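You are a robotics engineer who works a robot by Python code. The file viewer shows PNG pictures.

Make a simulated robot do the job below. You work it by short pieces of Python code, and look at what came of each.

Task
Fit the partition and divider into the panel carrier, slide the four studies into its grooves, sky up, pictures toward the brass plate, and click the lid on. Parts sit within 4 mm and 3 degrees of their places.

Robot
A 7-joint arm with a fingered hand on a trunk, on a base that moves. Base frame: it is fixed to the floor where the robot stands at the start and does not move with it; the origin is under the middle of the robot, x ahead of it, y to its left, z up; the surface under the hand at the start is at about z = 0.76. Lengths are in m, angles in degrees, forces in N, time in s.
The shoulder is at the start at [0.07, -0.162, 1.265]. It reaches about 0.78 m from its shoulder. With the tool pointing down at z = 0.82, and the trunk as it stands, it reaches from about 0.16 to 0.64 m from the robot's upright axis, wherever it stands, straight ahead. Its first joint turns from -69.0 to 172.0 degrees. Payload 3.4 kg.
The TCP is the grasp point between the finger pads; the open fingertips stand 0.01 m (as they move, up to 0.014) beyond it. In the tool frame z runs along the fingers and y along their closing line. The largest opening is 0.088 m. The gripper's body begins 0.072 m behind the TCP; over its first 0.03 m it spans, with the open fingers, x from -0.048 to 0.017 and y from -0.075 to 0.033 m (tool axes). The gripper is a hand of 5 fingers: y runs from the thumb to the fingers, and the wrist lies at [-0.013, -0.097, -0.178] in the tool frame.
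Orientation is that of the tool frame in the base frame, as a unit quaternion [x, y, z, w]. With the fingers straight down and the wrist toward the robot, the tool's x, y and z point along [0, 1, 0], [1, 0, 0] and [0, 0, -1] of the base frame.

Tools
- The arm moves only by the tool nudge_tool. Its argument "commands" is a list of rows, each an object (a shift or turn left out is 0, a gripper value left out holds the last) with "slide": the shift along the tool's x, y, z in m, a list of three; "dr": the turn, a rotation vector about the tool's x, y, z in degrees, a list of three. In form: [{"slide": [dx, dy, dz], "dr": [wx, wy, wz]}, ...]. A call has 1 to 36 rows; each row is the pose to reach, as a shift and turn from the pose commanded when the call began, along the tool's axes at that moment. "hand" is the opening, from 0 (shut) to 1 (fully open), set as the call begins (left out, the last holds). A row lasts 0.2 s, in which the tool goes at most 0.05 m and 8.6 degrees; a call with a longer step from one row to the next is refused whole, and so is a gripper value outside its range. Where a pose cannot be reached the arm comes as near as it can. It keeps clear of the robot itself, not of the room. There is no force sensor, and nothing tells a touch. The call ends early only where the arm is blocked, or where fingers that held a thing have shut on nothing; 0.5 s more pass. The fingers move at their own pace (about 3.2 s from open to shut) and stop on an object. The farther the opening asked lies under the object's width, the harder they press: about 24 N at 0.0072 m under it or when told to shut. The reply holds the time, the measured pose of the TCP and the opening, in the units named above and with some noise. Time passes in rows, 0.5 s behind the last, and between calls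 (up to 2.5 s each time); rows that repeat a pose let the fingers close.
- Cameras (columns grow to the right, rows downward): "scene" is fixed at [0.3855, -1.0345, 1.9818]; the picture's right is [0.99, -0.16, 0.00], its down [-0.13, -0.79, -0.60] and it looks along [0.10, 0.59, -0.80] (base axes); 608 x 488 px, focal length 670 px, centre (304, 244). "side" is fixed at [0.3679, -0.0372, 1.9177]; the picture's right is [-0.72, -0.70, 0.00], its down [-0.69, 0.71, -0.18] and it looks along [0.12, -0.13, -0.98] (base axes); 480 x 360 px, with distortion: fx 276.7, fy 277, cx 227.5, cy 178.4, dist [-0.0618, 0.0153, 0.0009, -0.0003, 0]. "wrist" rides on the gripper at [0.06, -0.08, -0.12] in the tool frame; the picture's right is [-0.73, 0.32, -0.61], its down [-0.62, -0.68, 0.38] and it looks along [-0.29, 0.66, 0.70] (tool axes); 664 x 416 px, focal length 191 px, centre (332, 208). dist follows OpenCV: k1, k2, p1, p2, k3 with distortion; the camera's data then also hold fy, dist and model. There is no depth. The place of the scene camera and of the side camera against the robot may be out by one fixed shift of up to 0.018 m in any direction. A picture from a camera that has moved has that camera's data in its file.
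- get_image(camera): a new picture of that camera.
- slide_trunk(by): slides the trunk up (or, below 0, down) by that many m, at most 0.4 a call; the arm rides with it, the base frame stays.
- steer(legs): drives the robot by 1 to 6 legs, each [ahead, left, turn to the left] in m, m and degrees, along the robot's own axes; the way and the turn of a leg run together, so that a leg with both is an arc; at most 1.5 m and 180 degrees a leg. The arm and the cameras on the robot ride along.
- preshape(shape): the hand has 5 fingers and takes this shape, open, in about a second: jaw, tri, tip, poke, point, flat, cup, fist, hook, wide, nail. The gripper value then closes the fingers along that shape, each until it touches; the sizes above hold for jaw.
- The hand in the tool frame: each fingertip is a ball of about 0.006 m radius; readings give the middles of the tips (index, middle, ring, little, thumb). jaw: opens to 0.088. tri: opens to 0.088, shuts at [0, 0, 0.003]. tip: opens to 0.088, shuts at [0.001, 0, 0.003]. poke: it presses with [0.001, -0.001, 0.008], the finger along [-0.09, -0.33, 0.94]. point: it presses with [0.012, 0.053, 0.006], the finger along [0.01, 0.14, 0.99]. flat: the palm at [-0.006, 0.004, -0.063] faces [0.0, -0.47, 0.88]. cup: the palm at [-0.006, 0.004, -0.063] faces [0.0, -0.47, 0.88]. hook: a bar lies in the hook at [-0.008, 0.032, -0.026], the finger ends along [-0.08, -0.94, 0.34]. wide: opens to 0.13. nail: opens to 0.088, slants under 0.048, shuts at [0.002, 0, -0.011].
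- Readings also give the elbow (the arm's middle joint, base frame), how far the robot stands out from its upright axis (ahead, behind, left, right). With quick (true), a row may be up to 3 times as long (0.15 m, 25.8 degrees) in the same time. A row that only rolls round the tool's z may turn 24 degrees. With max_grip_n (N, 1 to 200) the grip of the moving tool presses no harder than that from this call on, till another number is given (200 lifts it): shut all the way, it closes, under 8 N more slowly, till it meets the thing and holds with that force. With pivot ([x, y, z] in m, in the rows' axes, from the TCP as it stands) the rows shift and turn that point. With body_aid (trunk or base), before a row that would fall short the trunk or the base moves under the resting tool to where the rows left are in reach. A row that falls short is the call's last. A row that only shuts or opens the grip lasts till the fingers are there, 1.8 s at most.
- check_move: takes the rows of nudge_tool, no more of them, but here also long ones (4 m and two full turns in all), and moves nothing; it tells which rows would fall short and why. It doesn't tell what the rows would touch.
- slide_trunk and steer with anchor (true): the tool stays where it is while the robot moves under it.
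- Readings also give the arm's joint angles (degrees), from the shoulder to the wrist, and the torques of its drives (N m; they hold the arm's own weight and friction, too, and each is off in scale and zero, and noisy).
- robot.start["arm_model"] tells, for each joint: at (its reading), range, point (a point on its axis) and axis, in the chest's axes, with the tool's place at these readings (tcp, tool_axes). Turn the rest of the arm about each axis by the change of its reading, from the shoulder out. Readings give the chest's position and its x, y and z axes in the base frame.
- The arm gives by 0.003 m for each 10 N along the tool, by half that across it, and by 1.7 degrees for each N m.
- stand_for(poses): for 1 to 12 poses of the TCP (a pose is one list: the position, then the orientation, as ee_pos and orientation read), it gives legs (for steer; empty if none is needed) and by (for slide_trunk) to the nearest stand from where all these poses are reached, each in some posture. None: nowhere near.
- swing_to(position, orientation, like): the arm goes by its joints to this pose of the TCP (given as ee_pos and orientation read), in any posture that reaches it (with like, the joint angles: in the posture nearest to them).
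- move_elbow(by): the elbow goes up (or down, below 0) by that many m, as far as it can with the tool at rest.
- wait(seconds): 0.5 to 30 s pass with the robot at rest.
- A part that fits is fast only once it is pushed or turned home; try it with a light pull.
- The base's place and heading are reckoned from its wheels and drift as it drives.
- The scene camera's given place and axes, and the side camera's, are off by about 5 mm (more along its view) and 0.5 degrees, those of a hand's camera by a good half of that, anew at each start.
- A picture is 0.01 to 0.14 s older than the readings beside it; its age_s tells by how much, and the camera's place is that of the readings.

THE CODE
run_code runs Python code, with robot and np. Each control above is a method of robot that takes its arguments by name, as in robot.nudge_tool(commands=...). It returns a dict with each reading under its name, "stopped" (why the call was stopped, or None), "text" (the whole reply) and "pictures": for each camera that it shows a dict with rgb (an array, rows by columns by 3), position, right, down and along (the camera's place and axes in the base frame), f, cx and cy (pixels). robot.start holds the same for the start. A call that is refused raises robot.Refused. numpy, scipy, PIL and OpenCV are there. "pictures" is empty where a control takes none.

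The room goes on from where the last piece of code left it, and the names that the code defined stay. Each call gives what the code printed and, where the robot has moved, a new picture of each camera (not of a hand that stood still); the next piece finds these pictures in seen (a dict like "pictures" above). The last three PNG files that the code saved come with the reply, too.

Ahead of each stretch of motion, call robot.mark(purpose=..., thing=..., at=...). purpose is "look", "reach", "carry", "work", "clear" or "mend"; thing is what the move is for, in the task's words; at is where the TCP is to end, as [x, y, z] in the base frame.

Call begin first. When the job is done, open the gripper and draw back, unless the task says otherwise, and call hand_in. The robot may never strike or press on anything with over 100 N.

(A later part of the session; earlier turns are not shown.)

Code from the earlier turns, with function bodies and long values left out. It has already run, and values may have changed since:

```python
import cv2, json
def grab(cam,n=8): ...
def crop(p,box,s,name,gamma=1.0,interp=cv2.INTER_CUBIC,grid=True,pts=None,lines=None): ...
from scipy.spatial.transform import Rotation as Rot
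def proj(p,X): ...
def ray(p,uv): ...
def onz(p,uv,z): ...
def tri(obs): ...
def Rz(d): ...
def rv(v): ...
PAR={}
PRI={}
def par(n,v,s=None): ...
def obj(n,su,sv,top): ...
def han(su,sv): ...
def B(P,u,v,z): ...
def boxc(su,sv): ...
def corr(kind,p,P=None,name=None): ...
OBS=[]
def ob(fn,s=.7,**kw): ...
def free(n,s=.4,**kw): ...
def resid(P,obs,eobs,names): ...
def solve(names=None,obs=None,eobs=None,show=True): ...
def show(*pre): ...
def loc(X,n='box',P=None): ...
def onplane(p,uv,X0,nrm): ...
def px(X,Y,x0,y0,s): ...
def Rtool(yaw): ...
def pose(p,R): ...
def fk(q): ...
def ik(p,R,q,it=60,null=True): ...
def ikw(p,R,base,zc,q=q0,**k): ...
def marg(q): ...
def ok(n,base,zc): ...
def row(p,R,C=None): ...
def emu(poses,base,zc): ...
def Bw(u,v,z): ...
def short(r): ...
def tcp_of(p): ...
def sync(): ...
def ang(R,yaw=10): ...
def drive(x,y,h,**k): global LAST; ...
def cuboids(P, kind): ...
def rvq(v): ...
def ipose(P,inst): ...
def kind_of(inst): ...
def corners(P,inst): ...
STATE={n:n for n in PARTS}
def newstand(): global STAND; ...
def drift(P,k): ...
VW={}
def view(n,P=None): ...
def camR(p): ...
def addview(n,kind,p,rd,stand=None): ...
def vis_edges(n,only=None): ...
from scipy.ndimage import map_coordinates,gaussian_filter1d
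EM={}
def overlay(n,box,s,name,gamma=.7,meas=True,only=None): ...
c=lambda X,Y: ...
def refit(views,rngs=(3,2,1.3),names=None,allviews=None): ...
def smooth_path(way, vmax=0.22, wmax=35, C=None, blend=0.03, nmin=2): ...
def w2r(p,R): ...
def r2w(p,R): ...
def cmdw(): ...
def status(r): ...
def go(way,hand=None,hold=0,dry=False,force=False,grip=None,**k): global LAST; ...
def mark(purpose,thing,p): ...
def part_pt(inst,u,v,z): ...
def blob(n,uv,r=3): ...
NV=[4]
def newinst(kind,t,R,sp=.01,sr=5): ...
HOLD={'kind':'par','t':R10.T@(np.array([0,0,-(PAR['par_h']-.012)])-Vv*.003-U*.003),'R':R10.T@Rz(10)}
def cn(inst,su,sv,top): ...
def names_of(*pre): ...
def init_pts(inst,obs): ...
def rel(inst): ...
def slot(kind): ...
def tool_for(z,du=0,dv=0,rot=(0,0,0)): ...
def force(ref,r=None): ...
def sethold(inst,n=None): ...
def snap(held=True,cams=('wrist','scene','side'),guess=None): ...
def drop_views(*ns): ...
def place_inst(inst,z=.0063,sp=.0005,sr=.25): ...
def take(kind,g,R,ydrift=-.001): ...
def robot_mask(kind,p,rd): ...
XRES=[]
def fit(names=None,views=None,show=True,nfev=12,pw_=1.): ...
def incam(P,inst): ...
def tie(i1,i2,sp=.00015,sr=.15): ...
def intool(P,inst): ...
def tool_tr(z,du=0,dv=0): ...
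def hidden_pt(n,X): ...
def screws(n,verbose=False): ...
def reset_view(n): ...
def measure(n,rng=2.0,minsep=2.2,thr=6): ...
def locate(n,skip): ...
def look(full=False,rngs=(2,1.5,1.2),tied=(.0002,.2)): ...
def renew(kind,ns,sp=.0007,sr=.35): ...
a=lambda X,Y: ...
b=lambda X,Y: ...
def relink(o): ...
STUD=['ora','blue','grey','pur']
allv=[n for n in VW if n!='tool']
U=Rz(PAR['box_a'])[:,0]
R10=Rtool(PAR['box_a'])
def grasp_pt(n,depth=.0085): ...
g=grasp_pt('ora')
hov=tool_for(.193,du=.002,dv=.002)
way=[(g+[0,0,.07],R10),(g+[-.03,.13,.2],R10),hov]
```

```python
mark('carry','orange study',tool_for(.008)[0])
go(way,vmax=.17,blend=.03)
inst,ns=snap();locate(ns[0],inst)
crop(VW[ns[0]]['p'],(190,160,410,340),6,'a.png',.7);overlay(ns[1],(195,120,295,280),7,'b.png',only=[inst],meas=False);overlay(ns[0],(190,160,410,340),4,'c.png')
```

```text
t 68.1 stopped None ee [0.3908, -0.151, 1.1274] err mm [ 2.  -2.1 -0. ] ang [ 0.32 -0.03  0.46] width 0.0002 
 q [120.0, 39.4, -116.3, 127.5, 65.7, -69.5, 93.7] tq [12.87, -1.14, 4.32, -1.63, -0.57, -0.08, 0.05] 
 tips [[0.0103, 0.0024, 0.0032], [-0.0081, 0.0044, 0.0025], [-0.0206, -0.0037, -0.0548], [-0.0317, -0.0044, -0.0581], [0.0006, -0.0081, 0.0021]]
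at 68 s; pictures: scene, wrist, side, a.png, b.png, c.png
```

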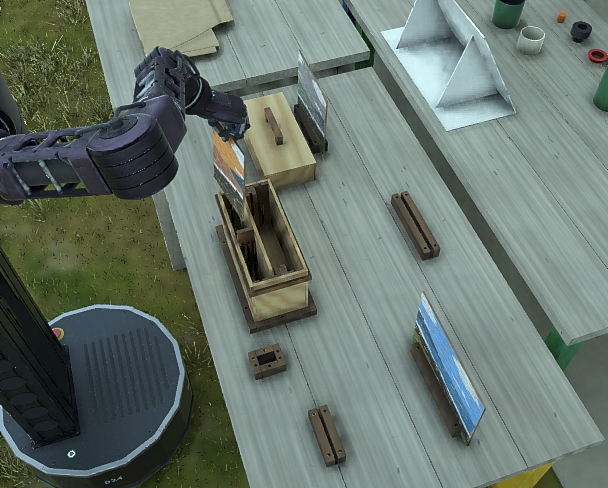

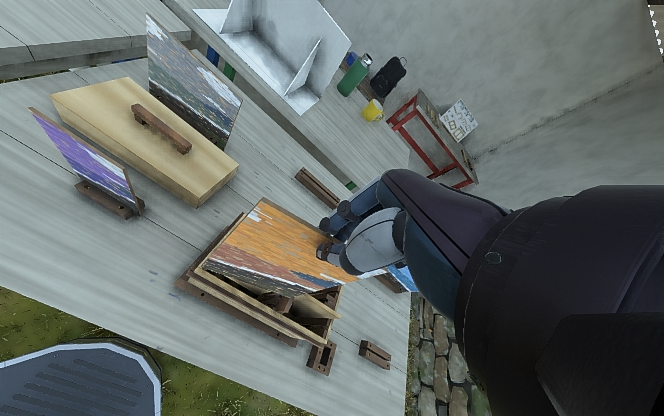

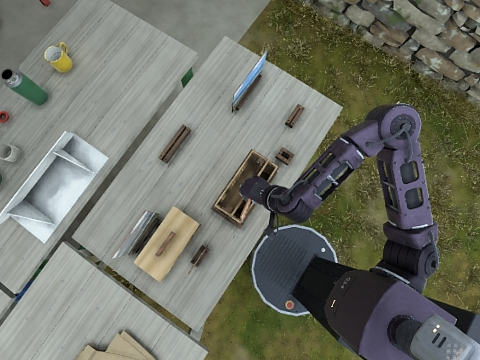

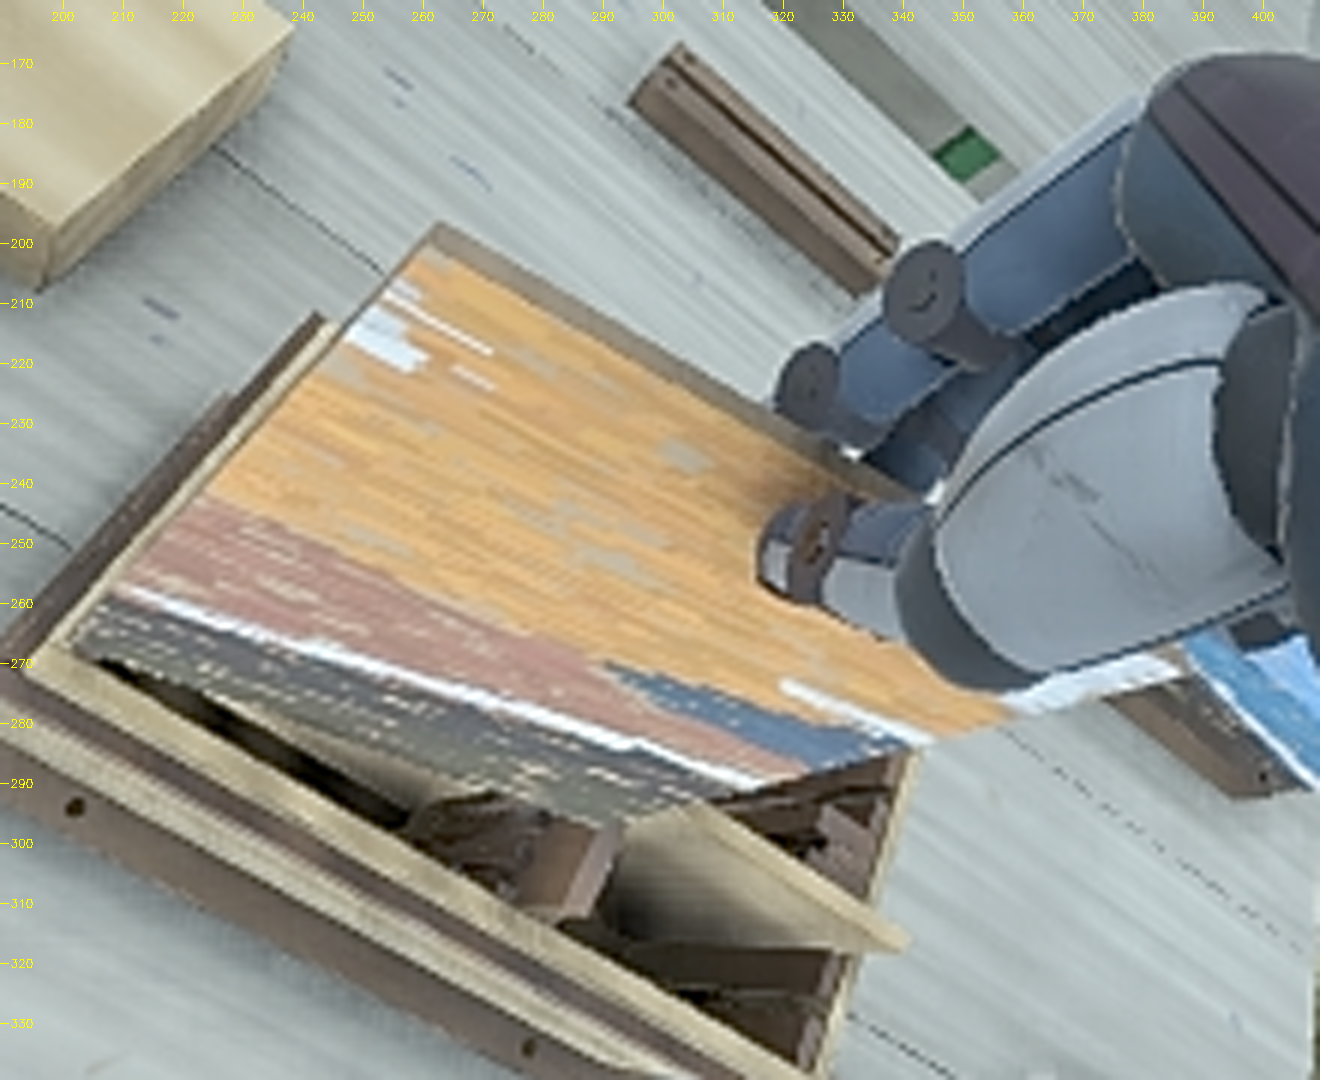

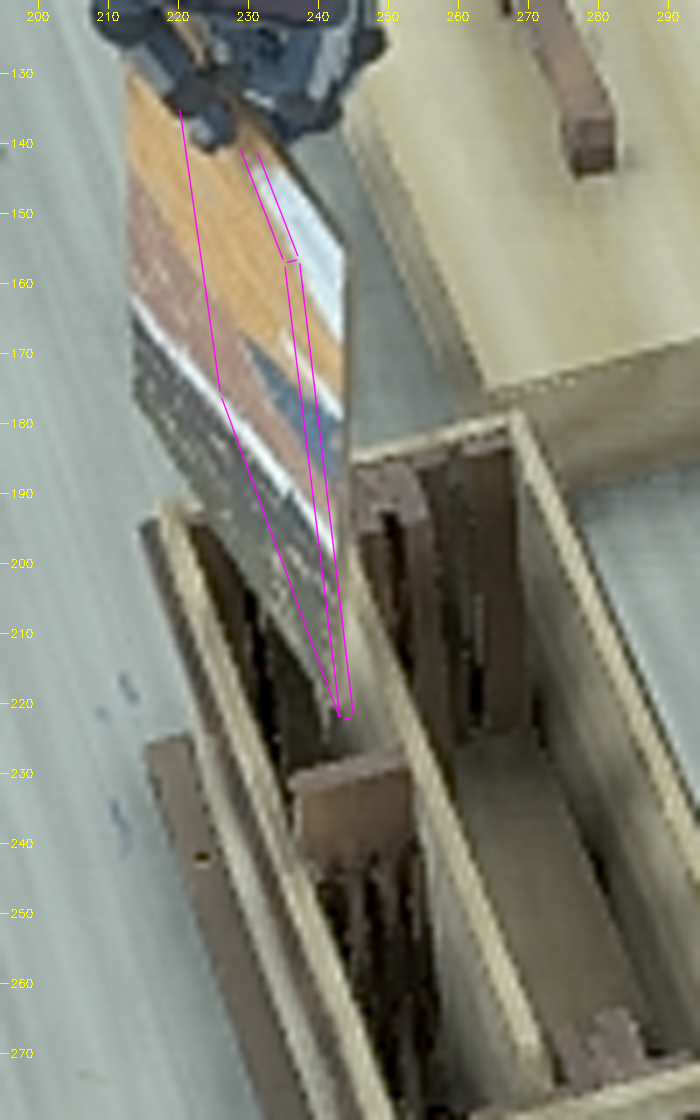

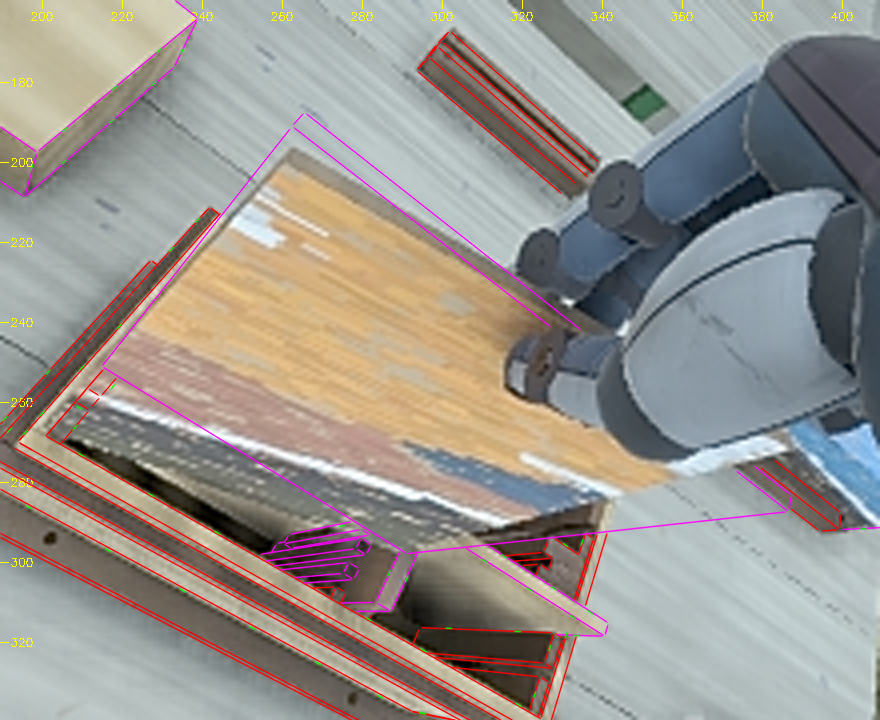

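```python
a=lambda X,Y:px(X,Y,190,160,6);b=lambda X,Y:px(X,Y,195,120,7)
for k in ('a','ru','rv'): PRI[f'{inst}_{k}']=(PRI[f'{inst}_{k}'][0],15)
for k in 'xy': PRI[f'{inst}_{k}']=(PRI[f'{inst}_{k}'][0],.03)
init_pts(inst,[((1,1,1),ns[0],a(440,220)),((-1,1,1),ns[0],a(421,241)),((-1,1,0),ns[0],a(60,646)),((-1,-1,0),ns[0],a(612,828)),((-1,-1,1),ns[0],a(1186,675)),((1,-1,1),ns[1],b(350,247)),((-1,1,0),ns[1],b(133,397))])
refit(ns,(2,1.5,1.2),names_of(inst,ns[0]),ns);rel(inst);sethold(inst);print(intool(PAR,inst)[0],slot('ora'))
go([tool_for(.183,dv=.003),tool_for(.153),tool_for(.008)],dry=True)
overlay(ns[0],(190,180,400,320),6,'a.png');overlay(ns[1],(195,120,295,280),7,'b.png',only=[inst])
```

```text
init res [-0.8 -0.4  0.2  0.4  0.8 -0.3 -2.2  0.1  1.3  0.   0.9 -0.1  0.2  0.8 -0.7 -0.   0.3  1.1  0.2  0.5]
it 1 n 338 med 0.31 out 0.015
it 1 n 337 med 0.32 out 0.009
it 0 n 333 med 0.31 out 0.009
ora.22 in box: bottom mid mm [-45.6  60.1 195.5] rot [ 1.6   4.88 10.73] sig [0.27 0.53 0.52 0.39 0.09 0.26]
   bottom ends [-57.6 123.8 197.8] [-33.7  -3.6 193.1]  top ends [-41.8 120.2 379.2] [-17.8  -7.2 374.6]
   hold t [  3.3 -15.8 171.2] rot [ 1.6   4.88 10.73]
[ 0.0011 -0.0026  0.0026] (-0.03426149294703114, 0.05481507280949125)
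NOT MOVED 8 every row is in reach
at 68 s; pictures: scene, wrist, side, a.png, b.png
```

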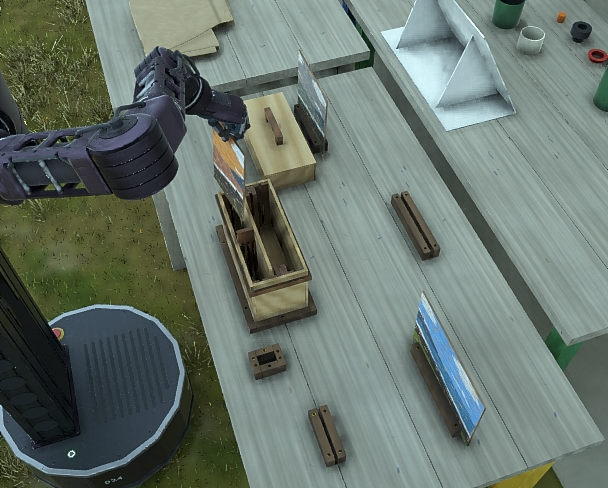

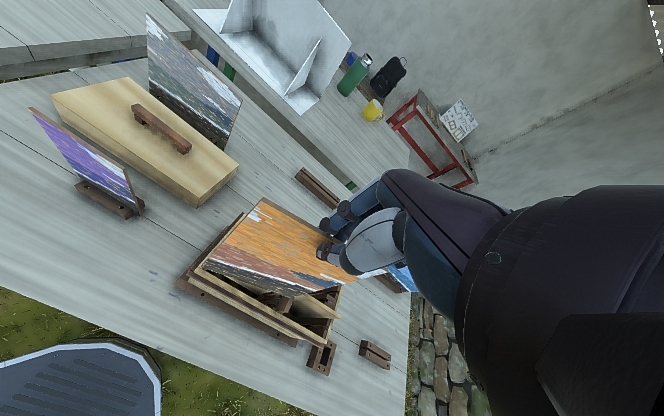

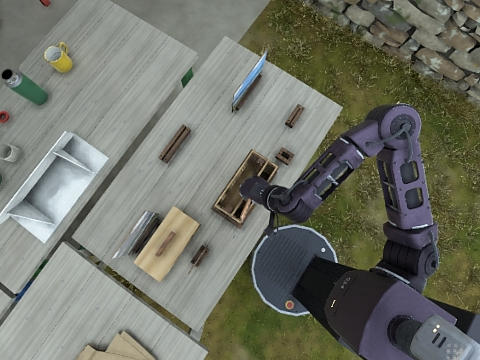

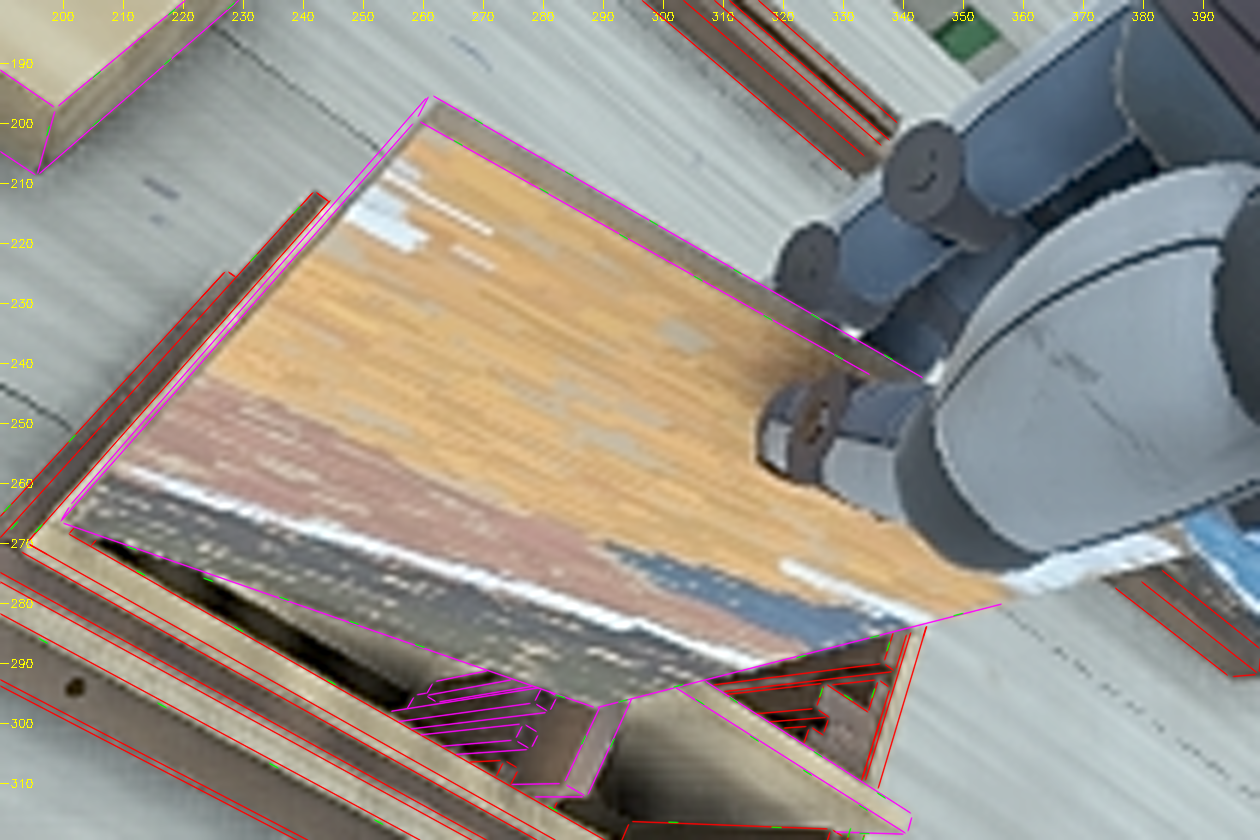

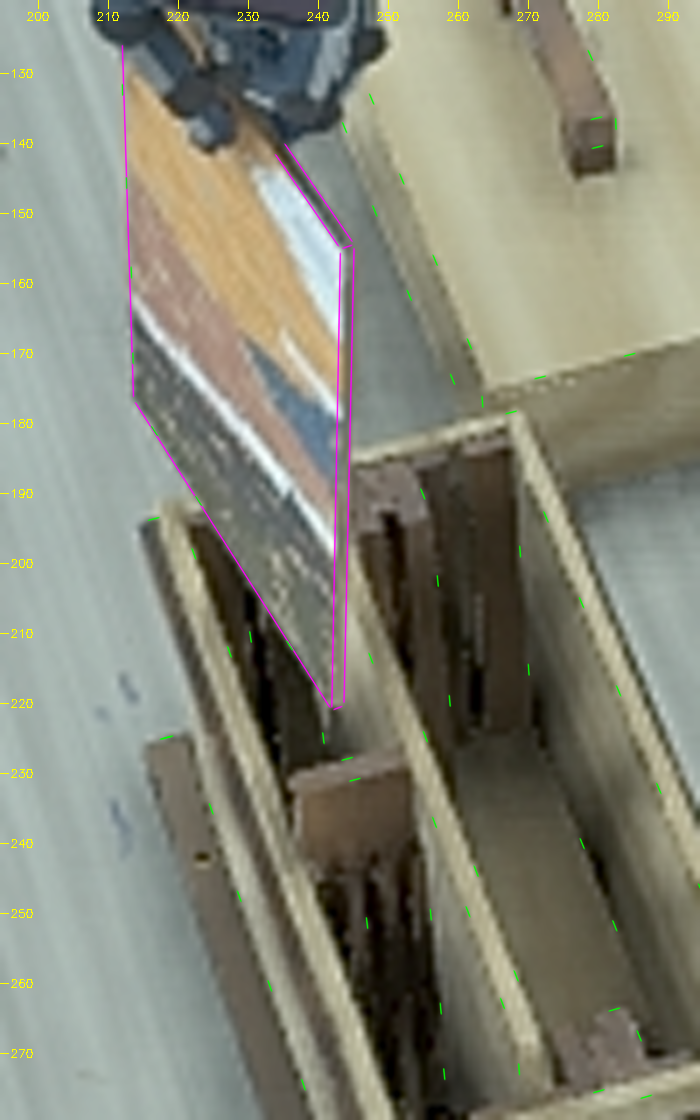

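```python
ob(cn(inst,1,1,1),.3,w22=a(440,220));ob(cn(inst,-1,1,1),.3,w22=a(421,241));ob(cn(inst,-1,1,0),.5,w22=a(62,646));ob(cn(inst,-1,-1,1),.6,w22=a(1186,675))
refit(ns,(1.3,1.2));rel(inst);sethold(inst);show('ora_');print(intool(PAR,inst)[0])
go([tool_for(.188,dv=.004),tool_for(.172,dv=.004),tool_for(.155,dv=.001)],vmax=.05,wmax=10,blend=.003)
inst,ns=look(tied=(.0004,.6),rngs=(3,2,1.3))
overlay(ns[0],(190,180,400,320),6,'a.png');overlay(ns[1],(205,140,275,270),9,'b.png',only=[inst])
```

```text
it 1 n 3967 med 0.32 out 0.004
it 1 n 3961 med 0.32 out 0.004
ora.22 in box: bottom mid mm [-45.6  59.9 195.1] rot [ 1.76  4.88 10.78] sig [0.5  0.54 0.61 0.14 0.11 0.16]
   bottom ends [-57.6 123.5 197.6] [-33.6  -3.7 192.6]  top ends [-41.7 119.4 378.9] [-17.7  -7.7 374. ]
   hold t [  3.1 -15.5 171.6] rot [ 1.76  4.87 10.75]
ora_x=0.4983(0.0008) ora_y=-0.5977(0.0006) ora_a=9.9521(0.1222) ora_w=0.1295(0.0005) ora_h=0.1821(0.0005) ora_t=0.0038(0.0001) ora_rv=1.5961(0.0730)
[ 0.0003 -0.0023  0.003 ]
t 70.8 stopped None ee [0.3864, -0.1513, 1.0882] err mm [ 1.1 -1.4  0.2] ang [ -1.56  -4.75 -10.07] width 0.0002 
 q [122.2, 28.5, -129.1, 131.1, 55.6, -72.3, 119.9] tq [12.92, 0.01, 3.38, -1.57, -0.64, -0.28, 0.0] 
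 tips [[0.0097, 0.0005, 0.0032], [-0.0087, 0.0049, 0.0031], [-0.0206, -0.0037, -0.0548], [-0.0317, -0.0044, -0.0581], [0.001, -0.0085, 0.0023]]
it 2 n 366 med 0.33 out 0.046
it 1 n 360 med 0.31 out 0.025
it 1 n 358 med 0.3 out 0.022
   slip mm [ 0.13 -0.07  0.13] deg [ 2.59  0.71 -0.18]
ora.23 in box: bottom mid mm [-37.4  64.6 154.8] rot [ 2.56  0.75 -0.03] sig [0.22 0.57 0.34 0.22 0.08 0.15]
   bottom ends [-37.4 129.3 157.7] [-37.5  -0.1 152. ]  top ends [-35.  121.1 339.7] [-35.1  -8.2 333.9]
   hold t [ 11.1 -20.2 171.2] rot [ 4.24  5.86 10.62]
   slot [-34.3  54.8]
at 71 s; pictures: scene, wrist, side, a.png, b.png
```

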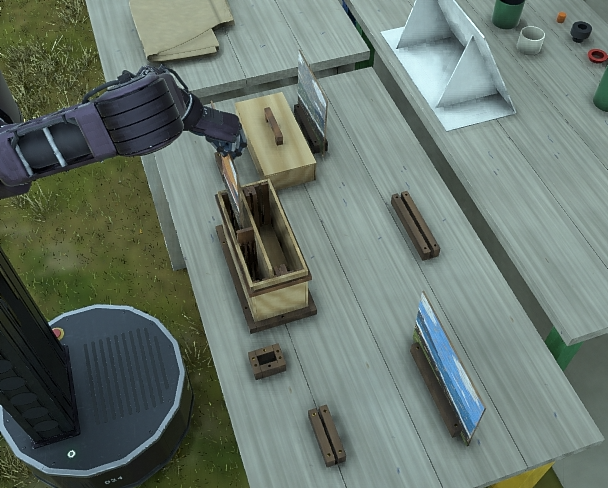

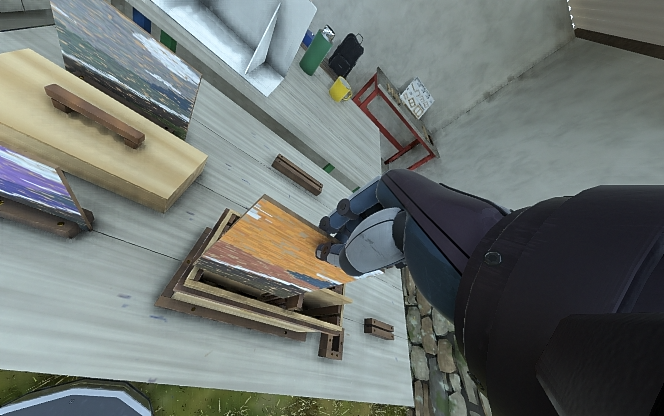

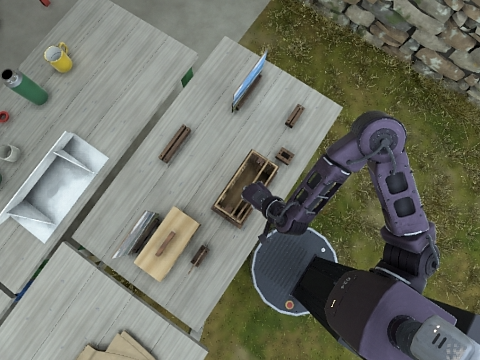

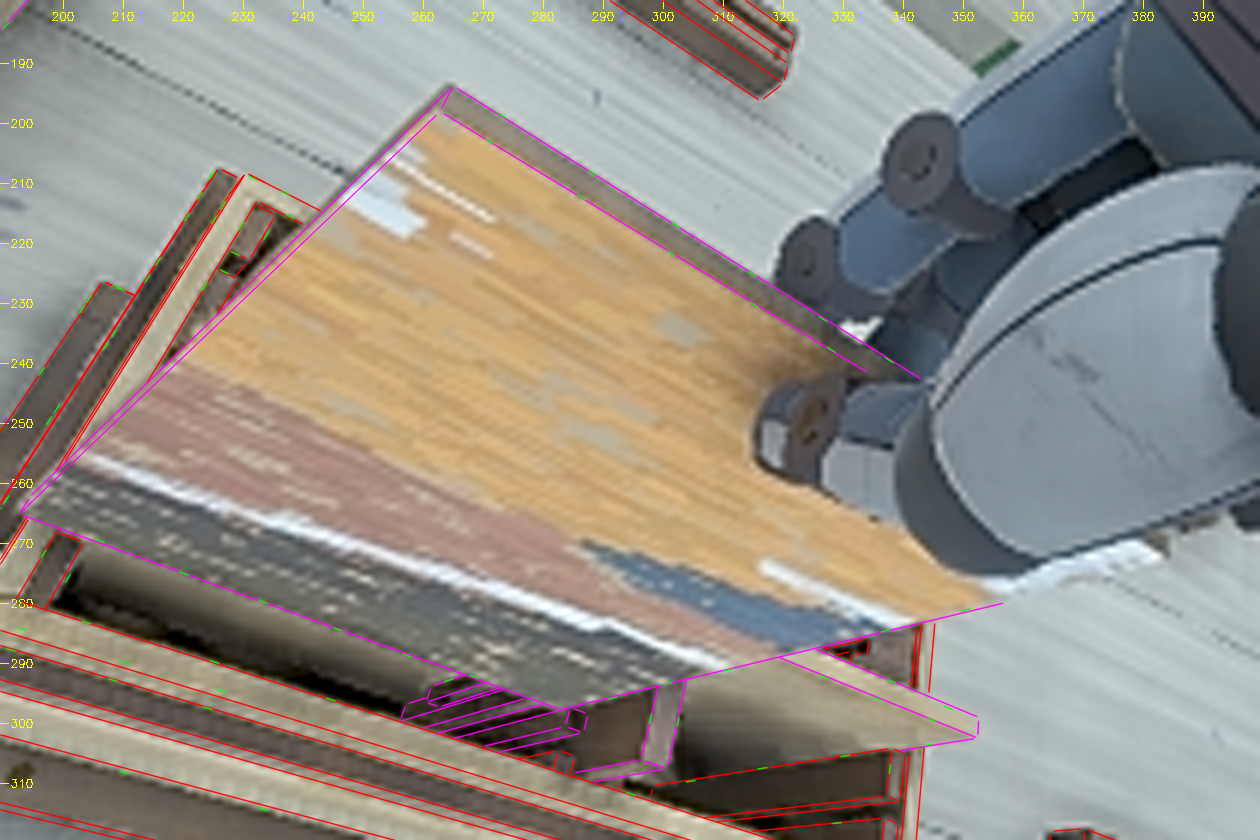

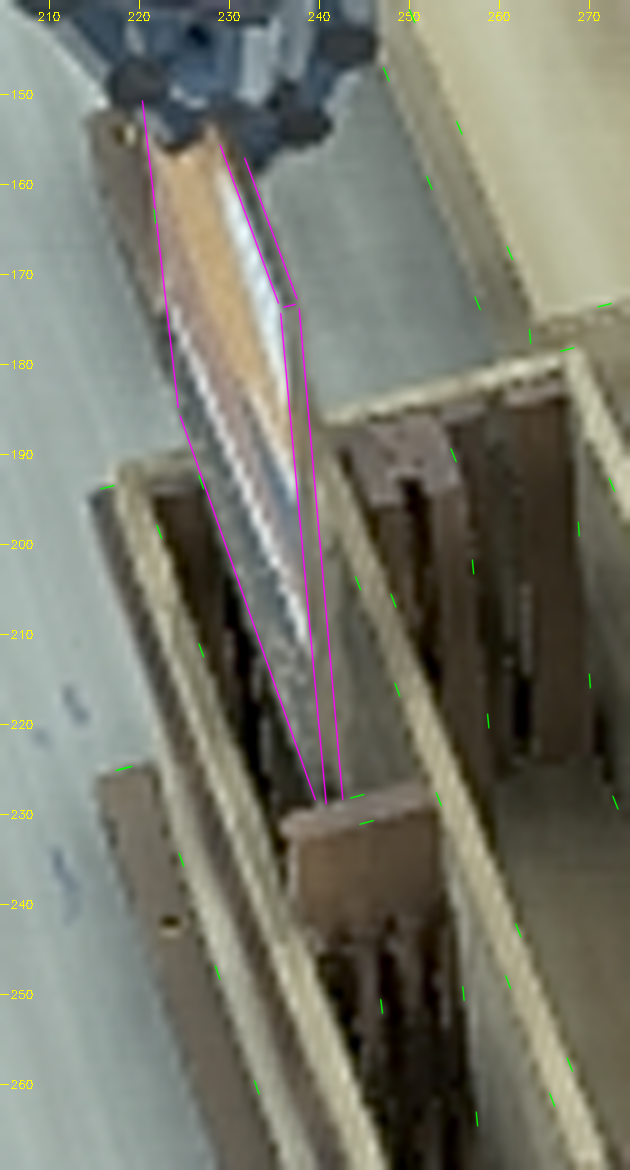

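```python
go([tool_for(.152,dv=-.0005)],vmax=.03,wmax=5)
inst,ns=look(tied=(.0004,.6),rngs=(3,2,1.3))
overlay(ns[0],(190,180,400,320),6,'a.png');overlay(ns[1],(205,140,275,270),9,'b.png',only=[inst])
```

```text
t 72.1 stopped None ee [0.3865, -0.1524, 1.0855] err mm [-0.2 -0.2  0.1] ang [ -4.01  -5.76 -10.39] width 0.0005 
 q [121.9, 26.7, -129.5, 130.8, 55.5, -74.4, 120.3] tq [12.88, -0.21, 3.07, -1.6, -0.46, -0.51, 0.07] 
 tips [[0.0097, 0.0005, 0.0032], [-0.0112, 0.003, 0.0015], [-0.0206, -0.0037, -0.0548], [-0.0317, -0.0044, -0.0581], [-0.001, -0.0085, 0.0016]]
it 2 n 380 med 0.33 out 0.042
it 1 n 377 med 0.31 out 0.021
it 1 n 375 med 0.31 out 0.016
   slip mm [-1.03 -1.24  0.57] deg [ 1.32 -0.64 -2.41]
ora.24 in box: bottom mid mm [-33.9  59.  151.5] rot [ 1.45 -0.57 -2.77] sig [0.33 0.54 0.34 0.22 0.1  0.18]
   bottom ends [-30.8 123.6 153.2] [-37.   -5.7 149.8]  top ends [-32.7 119.1 335.2] [-39.  -10.2 331.9]
   hold t [ 15.8 -20.8 171.3] rot [5.59 5.53 7.75]
   slot [-34.3  54.8]
at 72 s; pictures: scene, wrist, side, a.png, b.png
```

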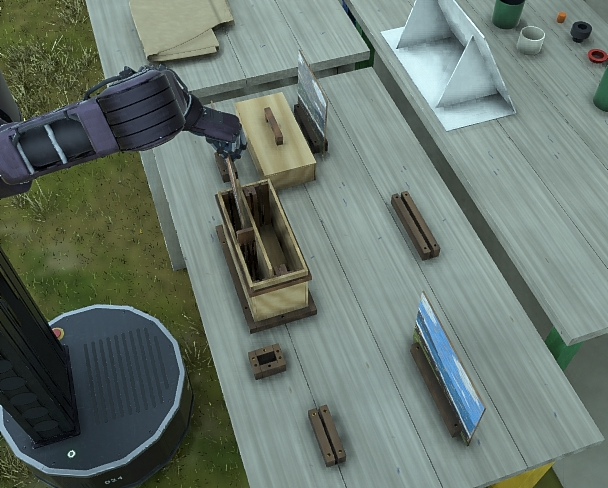

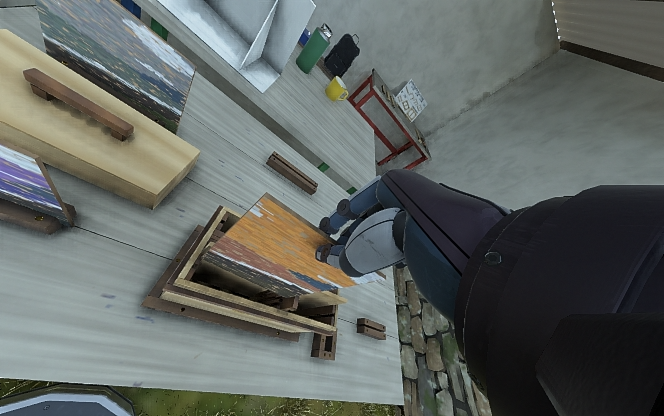

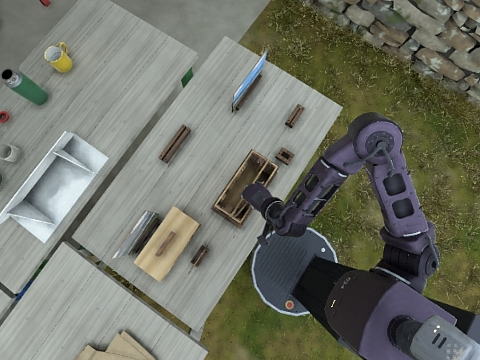

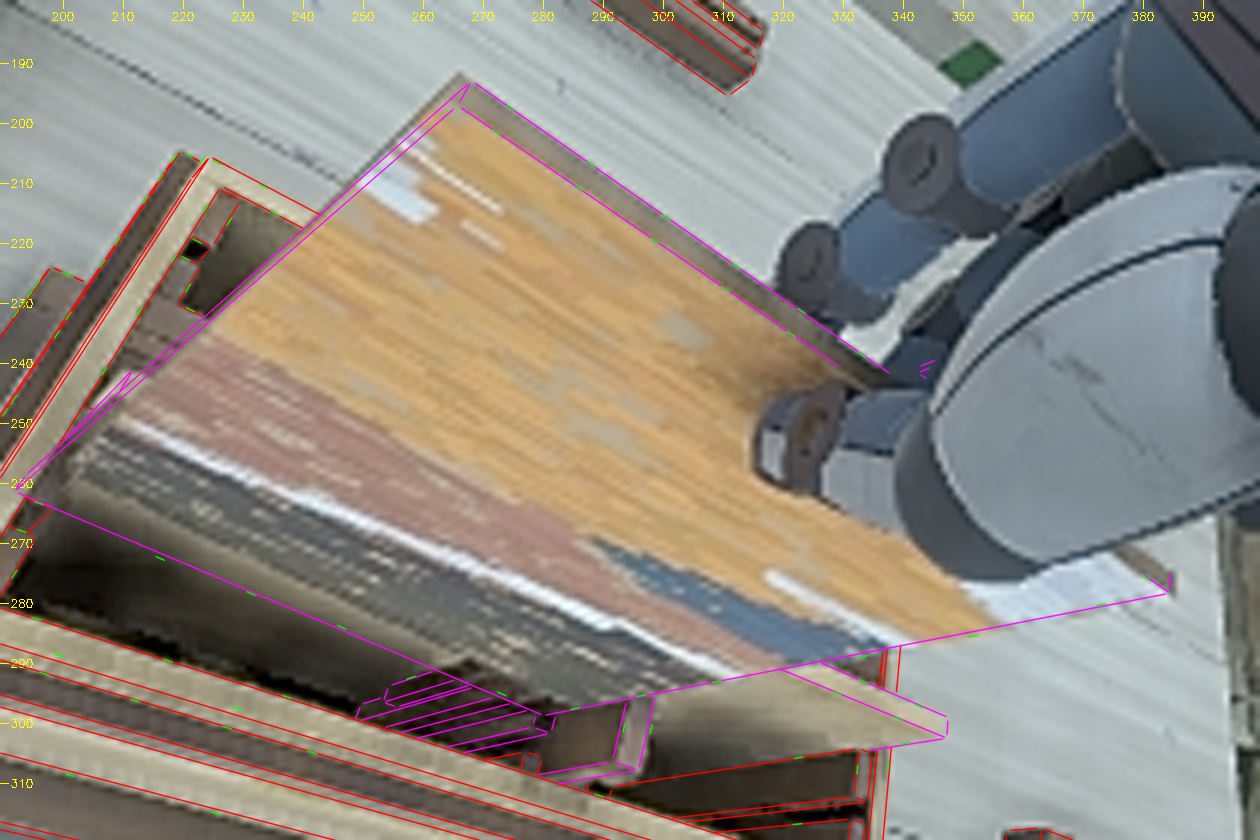

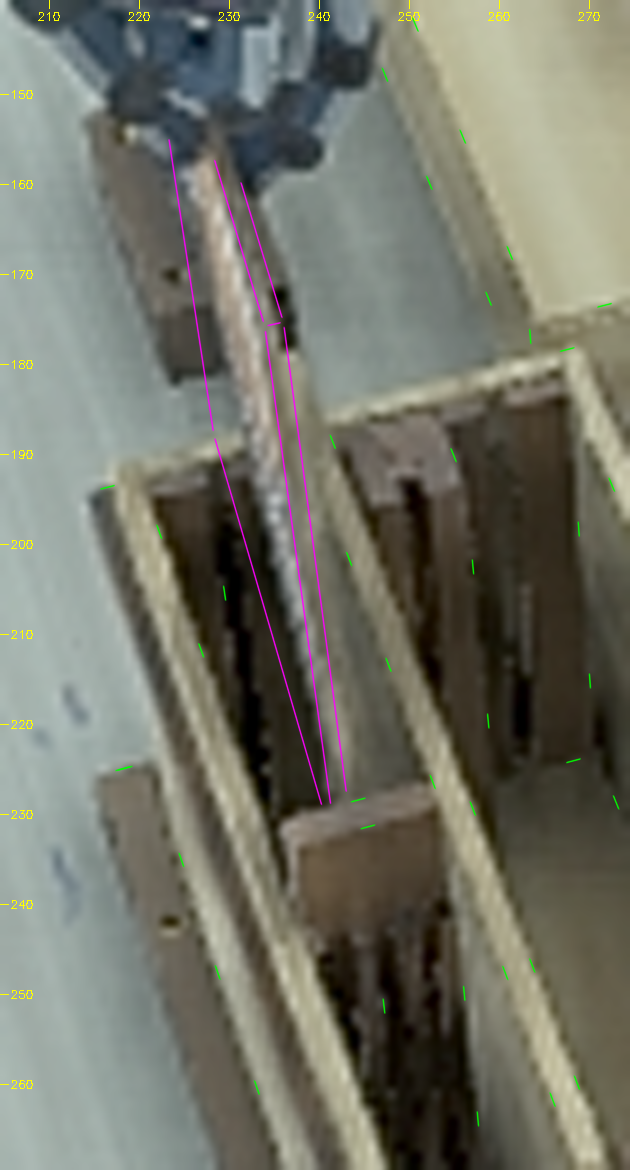

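```python
TEX={}
def face_local(q,inst,uv):
    t,R=ipose(PAR,inst);d=np.c_[(uv[:,0]+.5-q['cx'])/q['f'],(uv[:,1]+.5-q['cy'])/q['f'],np.ones(len(uv))]@q['R'].T@R;o=(q['position']-t)@R
    return o+d*((-PAR[kind_of(inst)+'_t']/2-o[0])/d[:,0])[:,None]
def track(inst,ref,rad=8):
    n='w'+inst.split('.')[1];rn='w'+ref.split('.')[1];k=kind_of(inst);q=view(n);qr=view(rn);w,h=PAR[k+'_w'],PAR[k+'_h']
    t,R=ipose(PAR,inst);tr,Rr_=ipose(PAR,ref);im=VW[n]['im'];imr=VW[rn]['im'];hp=5
    yy,xx=np.mgrid[-hp:hp+1,-hp:hp+1];out=[]
    cs=proj(q,corners(PAR,inst)[0]);lo=np.maximum(cs.min(0),hp+rad+2).astype(int);hi=np.minimum(cs.max(0),np.array([664,416])-hp-rad-3).astype(int)
    for v in range(lo[1],hi[1],8):
        for u in range(lo[0],hi[0],8):
            uv=np.c_[(u+xx).ravel(),(v+yy).ravel()].astype(float);L=face_local(q,inst,uv)
            if np.abs(L[:,1]).max()>w/2-.001 or L[:,2].min()<.002 or L[:,2].max()>h-.001: continue
            ur=proj(qr,L@Rr_.T+tr)
            if VW[n]['mask'][v-hp:v+hp+1,u-hp:u+hp+1].any() or VW[rn]['mask'][ur[:,1].astype(int),ur[:,0].astype(int)].any(): continue
            if ((L@R.T+t)[:,2].min()-PAR['zt'])<PAR['box_h']: continue
            tp=np.stack([map_coordinates(imr[...,c],[ur[:,1],ur[:,0]],order=1) for c in range(3)],-1).reshape(2*hp+1,2*hp+1,3).astype(np.float32)
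            S=cv2.matchTemplate(im[v-hp-rad:v+hp+rad+1,u-hp-rad:u+hp+rad+1],tp,cv2.TM_CCOEFF_NORMED);j,i=np.unravel_index(S.argmax(),S.shape)
            if S[j,i]<.8 or min(i,j)<1 or max(i,j)>2*rad-1: continue
            g=np.array([S[j,i+1]-S[j,i-1],S[j+1,i]-S[j-1,i]])/2;hxy=(S[j+1,i+1]+S[j-1,i-1]-S[j+1,i-1]-S[j-1,i+1])/4
            H=-np.array([[S[j,i+1]+S[j,i-1]-2*S[j,i],hxy],[hxy,S[j+1,i]+S[j-1,i]-2*S[j,i]]]);ev,E=np.linalg.eigh(H)
            if ev[0]<.01: continue
            d=np.linalg.solve(H,g)
            if np.abs(d).max()>1.2: continue
            gy,gx=np.gradient(tp,axis=(0,1));G=np.c_[gx.ravel(),gy.ravel()];ev,E=np.linalg.eigh(G.T@G/((tp-tp.mean((0,1)))**2).sum())
            for e_,nn in zip(ev,E.T): out.append(np.r_[L[len(L)//2],u+i-rad+d[0],v+j-rad+d[1],nn,np.sqrt(.35**2+.3*(1.03-S[j,i])/e_)])
    M=np.array(out)
    def f(P):
        t,R=ipose(P,inst);return ((proj(view(n,P),M[:,:3]@R.T+t)-M[:,3:5])*M[:,5:7]).sum(1)/M[:,7]
    if inst in TEX: XRES[:]=[x for x in XRES if x[1] is not TEX[inst]]
    if len(M)>10: TEX[inst]=f;XRES.append(([n,rn],f))
    return len(M)//2
def look(full=False,rngs=(2,1.5,1.2),tied=(.0002,.2),ref=None):
    prev=STATE[HOLD['kind']] if 'ct' in HOLD else None
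    inst,ns=snap();locate(ns[0],inst)
    return relook(inst,ns,prev,full,rngs,tied,ref)
def relook(inst,ns,prev,full=False,rngs=(2,1.5,1.2),tied=(.0002,.2),ref=None):
    k=kind_of(inst)
    if prev:
        a,Ra=incam(PAR,prev);q=view(ns[0]);R_=q['R']@Ra;sv=NV[0];NV[0]=int(ns[0][1:]);newinst(k,q['position']+q['R']@a-R_@[0,0,PAR['han_h' if k=='lid' else k+'_h']-.013],R_);NV[0]=sv
        XRES[:]=[x for x in XRES if ns[0] not in x[0]]
        if tied: tie(prev,inst,*tied)
    if ref:
        for n in ns: EM[n]=[r for r in EM.get(n,[]) if r[0]!=inst]
        for rad in (9,5,3): m=track(inst,ref,rad);fit(names_of(inst),ns[:1],show=False)
        print('   tracked',m)
    refit(ns,rngs,names_of(inst,ns[0]),ns)
    if full: refit(ns,(1.2,))
    if prev:
        a,Ra=intool(PAR,prev);b,Rb=intool(PAR,inst);print('   in tool',np.round(b*1e3,1),'slip mm',np.round((b-a)*1e3,2),'deg',np.round(np.degrees(Rot.from_matrix(Ra.T@Rb).as_rotvec()),2))
    rel(inst);sethold(inst);print('   slot',np.round(np.array(slot(k))*1e3,1));return inst,ns
relook('ora.23',['w23','sc23','sd23'],'ora.22',tied=(.001,4),ref='ora.22')
inst,ns=relook('ora.24',ns,'ora.23',tied=(.001,4),ref='ora.22')
overlay(ns[0],(180,180,400,320),6,'a.png');overlay(ns[1],(205,140,275,270),9,'b.png',only=[inst])
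```

```text
tracked 84
it 1 n 527 med 0.22 out 0.015
it 0 n 527 med 0.22 out 0.015
it 1 n 521 med 0.21 out 0.012
   in tool [ 1.3 -2.8  2.9] slip mm [ 0.99 -0.43 -0.06] deg [ 2.66  0.7  -0.33]
ora.23 in box: bottom mid mm [-37.6  65.7 155. ] rot [ 2.63  0.75 -0.19] sig [0.13 0.22 0.35 0.08 0.07 0.08]
   bottom ends [-37.4 130.4 158. ] [-37.8   1.  152. ]  top ends [-35.  122.  339.9] [-35.4  -7.3 333.9]
   hold t [ 21.4 -25.2 166.9] rot [ 6.78  6.87 10.33]
   slot [-34.3  54.8]
   tracked 80
it 1 n 712 med 0.18 out 0.007
it 1 n 709 med 0.19 out 0.004
it 1 n 704 med 0.18 out 0.004
   in tool [ 0.5 -3.8  3.1] slip mm [-0.82 -0.99  0.16] deg [-1.   -2.48 -4.04]
ora.24 in box: bottom mid mm [-28.7  53.2 152.1] rot [-0.8  -2.39 -4.56] sig [0.13 0.22 0.32 0.08 0.07 0.07]
   bottom ends [-23.5 117.7 151.3] [-33.9 -11.3 152.9]  top ends [-31.  120.6 333.3] [-41.4  -8.5 334.9]
   hold t [ 11.  -14.6 171.6] rot [3.42 3.56 6.01]
   slot [-34.3  54.8]
at 72 s; pictures: a.png, b.png
```

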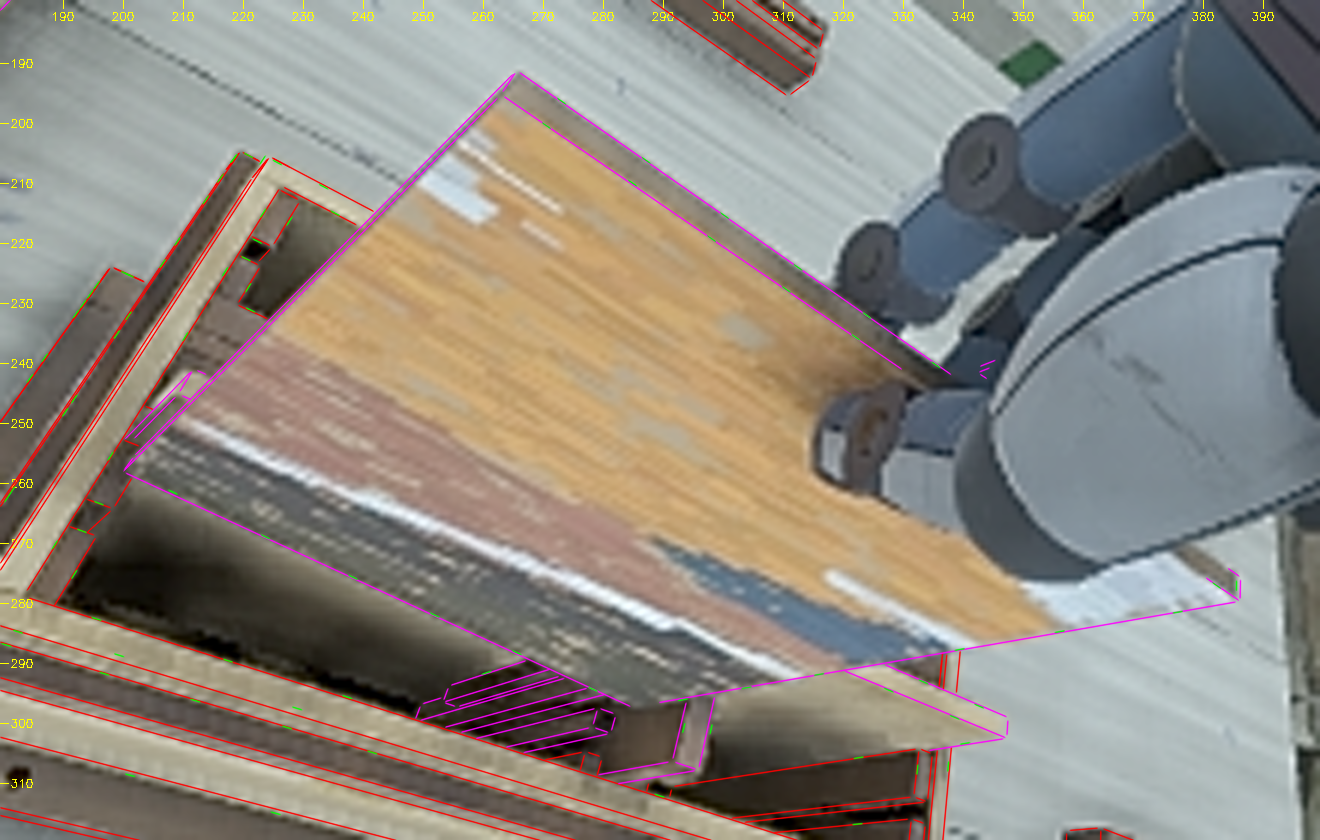

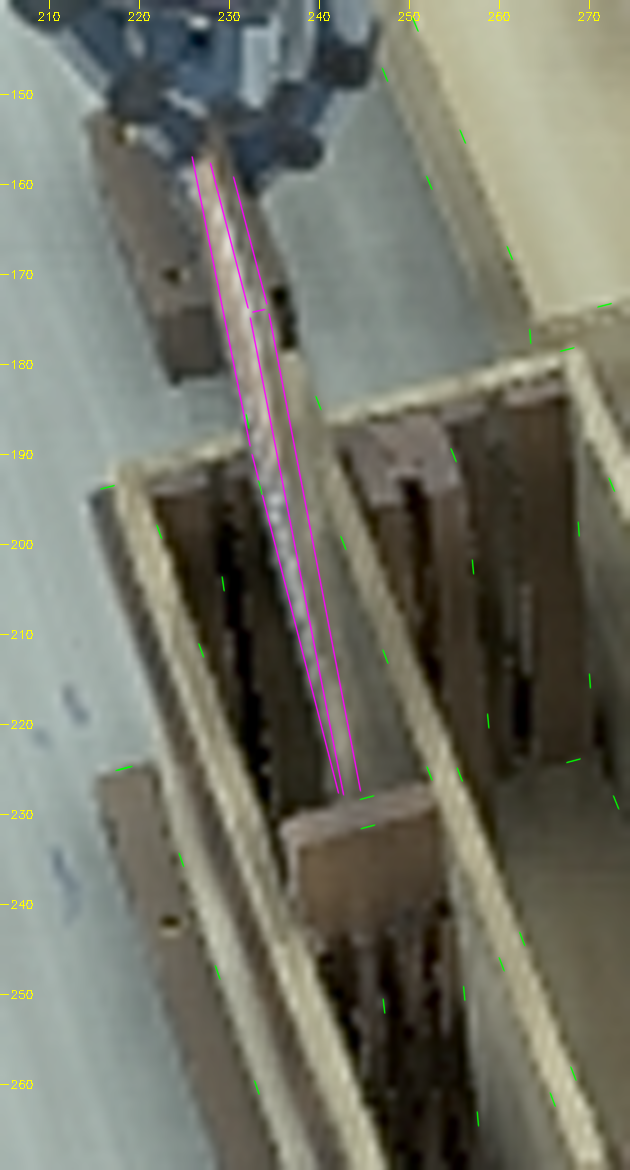

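```python
go([tool_for(.1515,dv=-.0003)],vmax=.03,wmax=6)
inst,ns=look(tied=(.001,3),ref='ora.22')
overlay(ns[0],(180,180,400,320),6,'a.png')
```

```text
t 73.6 stopped None ee [0.3887, -0.153, 1.0841] err mm [ 0.2  0.  -0.7] ang [-3.32 -3.54 -5.78] width 0.0005 
 q [122.3, 29.5, -129.9, 130.1, 55.7, -69.4, 113.7] tq [14.18, -0.12, 3.77, -1.54, -0.45, -0.3, -0.05] 
 tips [[0.0039, 0.0044, 0.0049], [-0.0112, 0.003, 0.0015], [-0.0206, -0.0037, -0.0548], [-0.0317, -0.0044, -0.0581], [-0.0004, -0.0077, 0.0018]]
   tracked 90
it 1 n 908 med 0.16 out 0.006
it 1 n 908 med 0.16 out 0.004
it 0 n 904 med 0.16 out 0.004
   in tool [-1.3 -2.4  3.1] slip mm [-1.77  1.32  0.07] deg [  0.24   0.09 -10.91]
ora.25 in box: bottom mid mm [-33.2  52.1 151.3] rot [  0.12   0.04 -10.94] sig [0.13 0.18 0.29 0.07 0.07 0.08]
   bottom ends [-20.9 115.7 151.4] [-45.4 -11.4 151.1]  top ends [-20.8 115.3 333.5] [-45.4 -11.8 333.2]
   hold t [  8.8 -13.2 172.1] rot [ 3.18  3.92 -4.92]
   slot [-34.3  54.8]
at 74 s; pictures: scene, wrist, side, a.png
```

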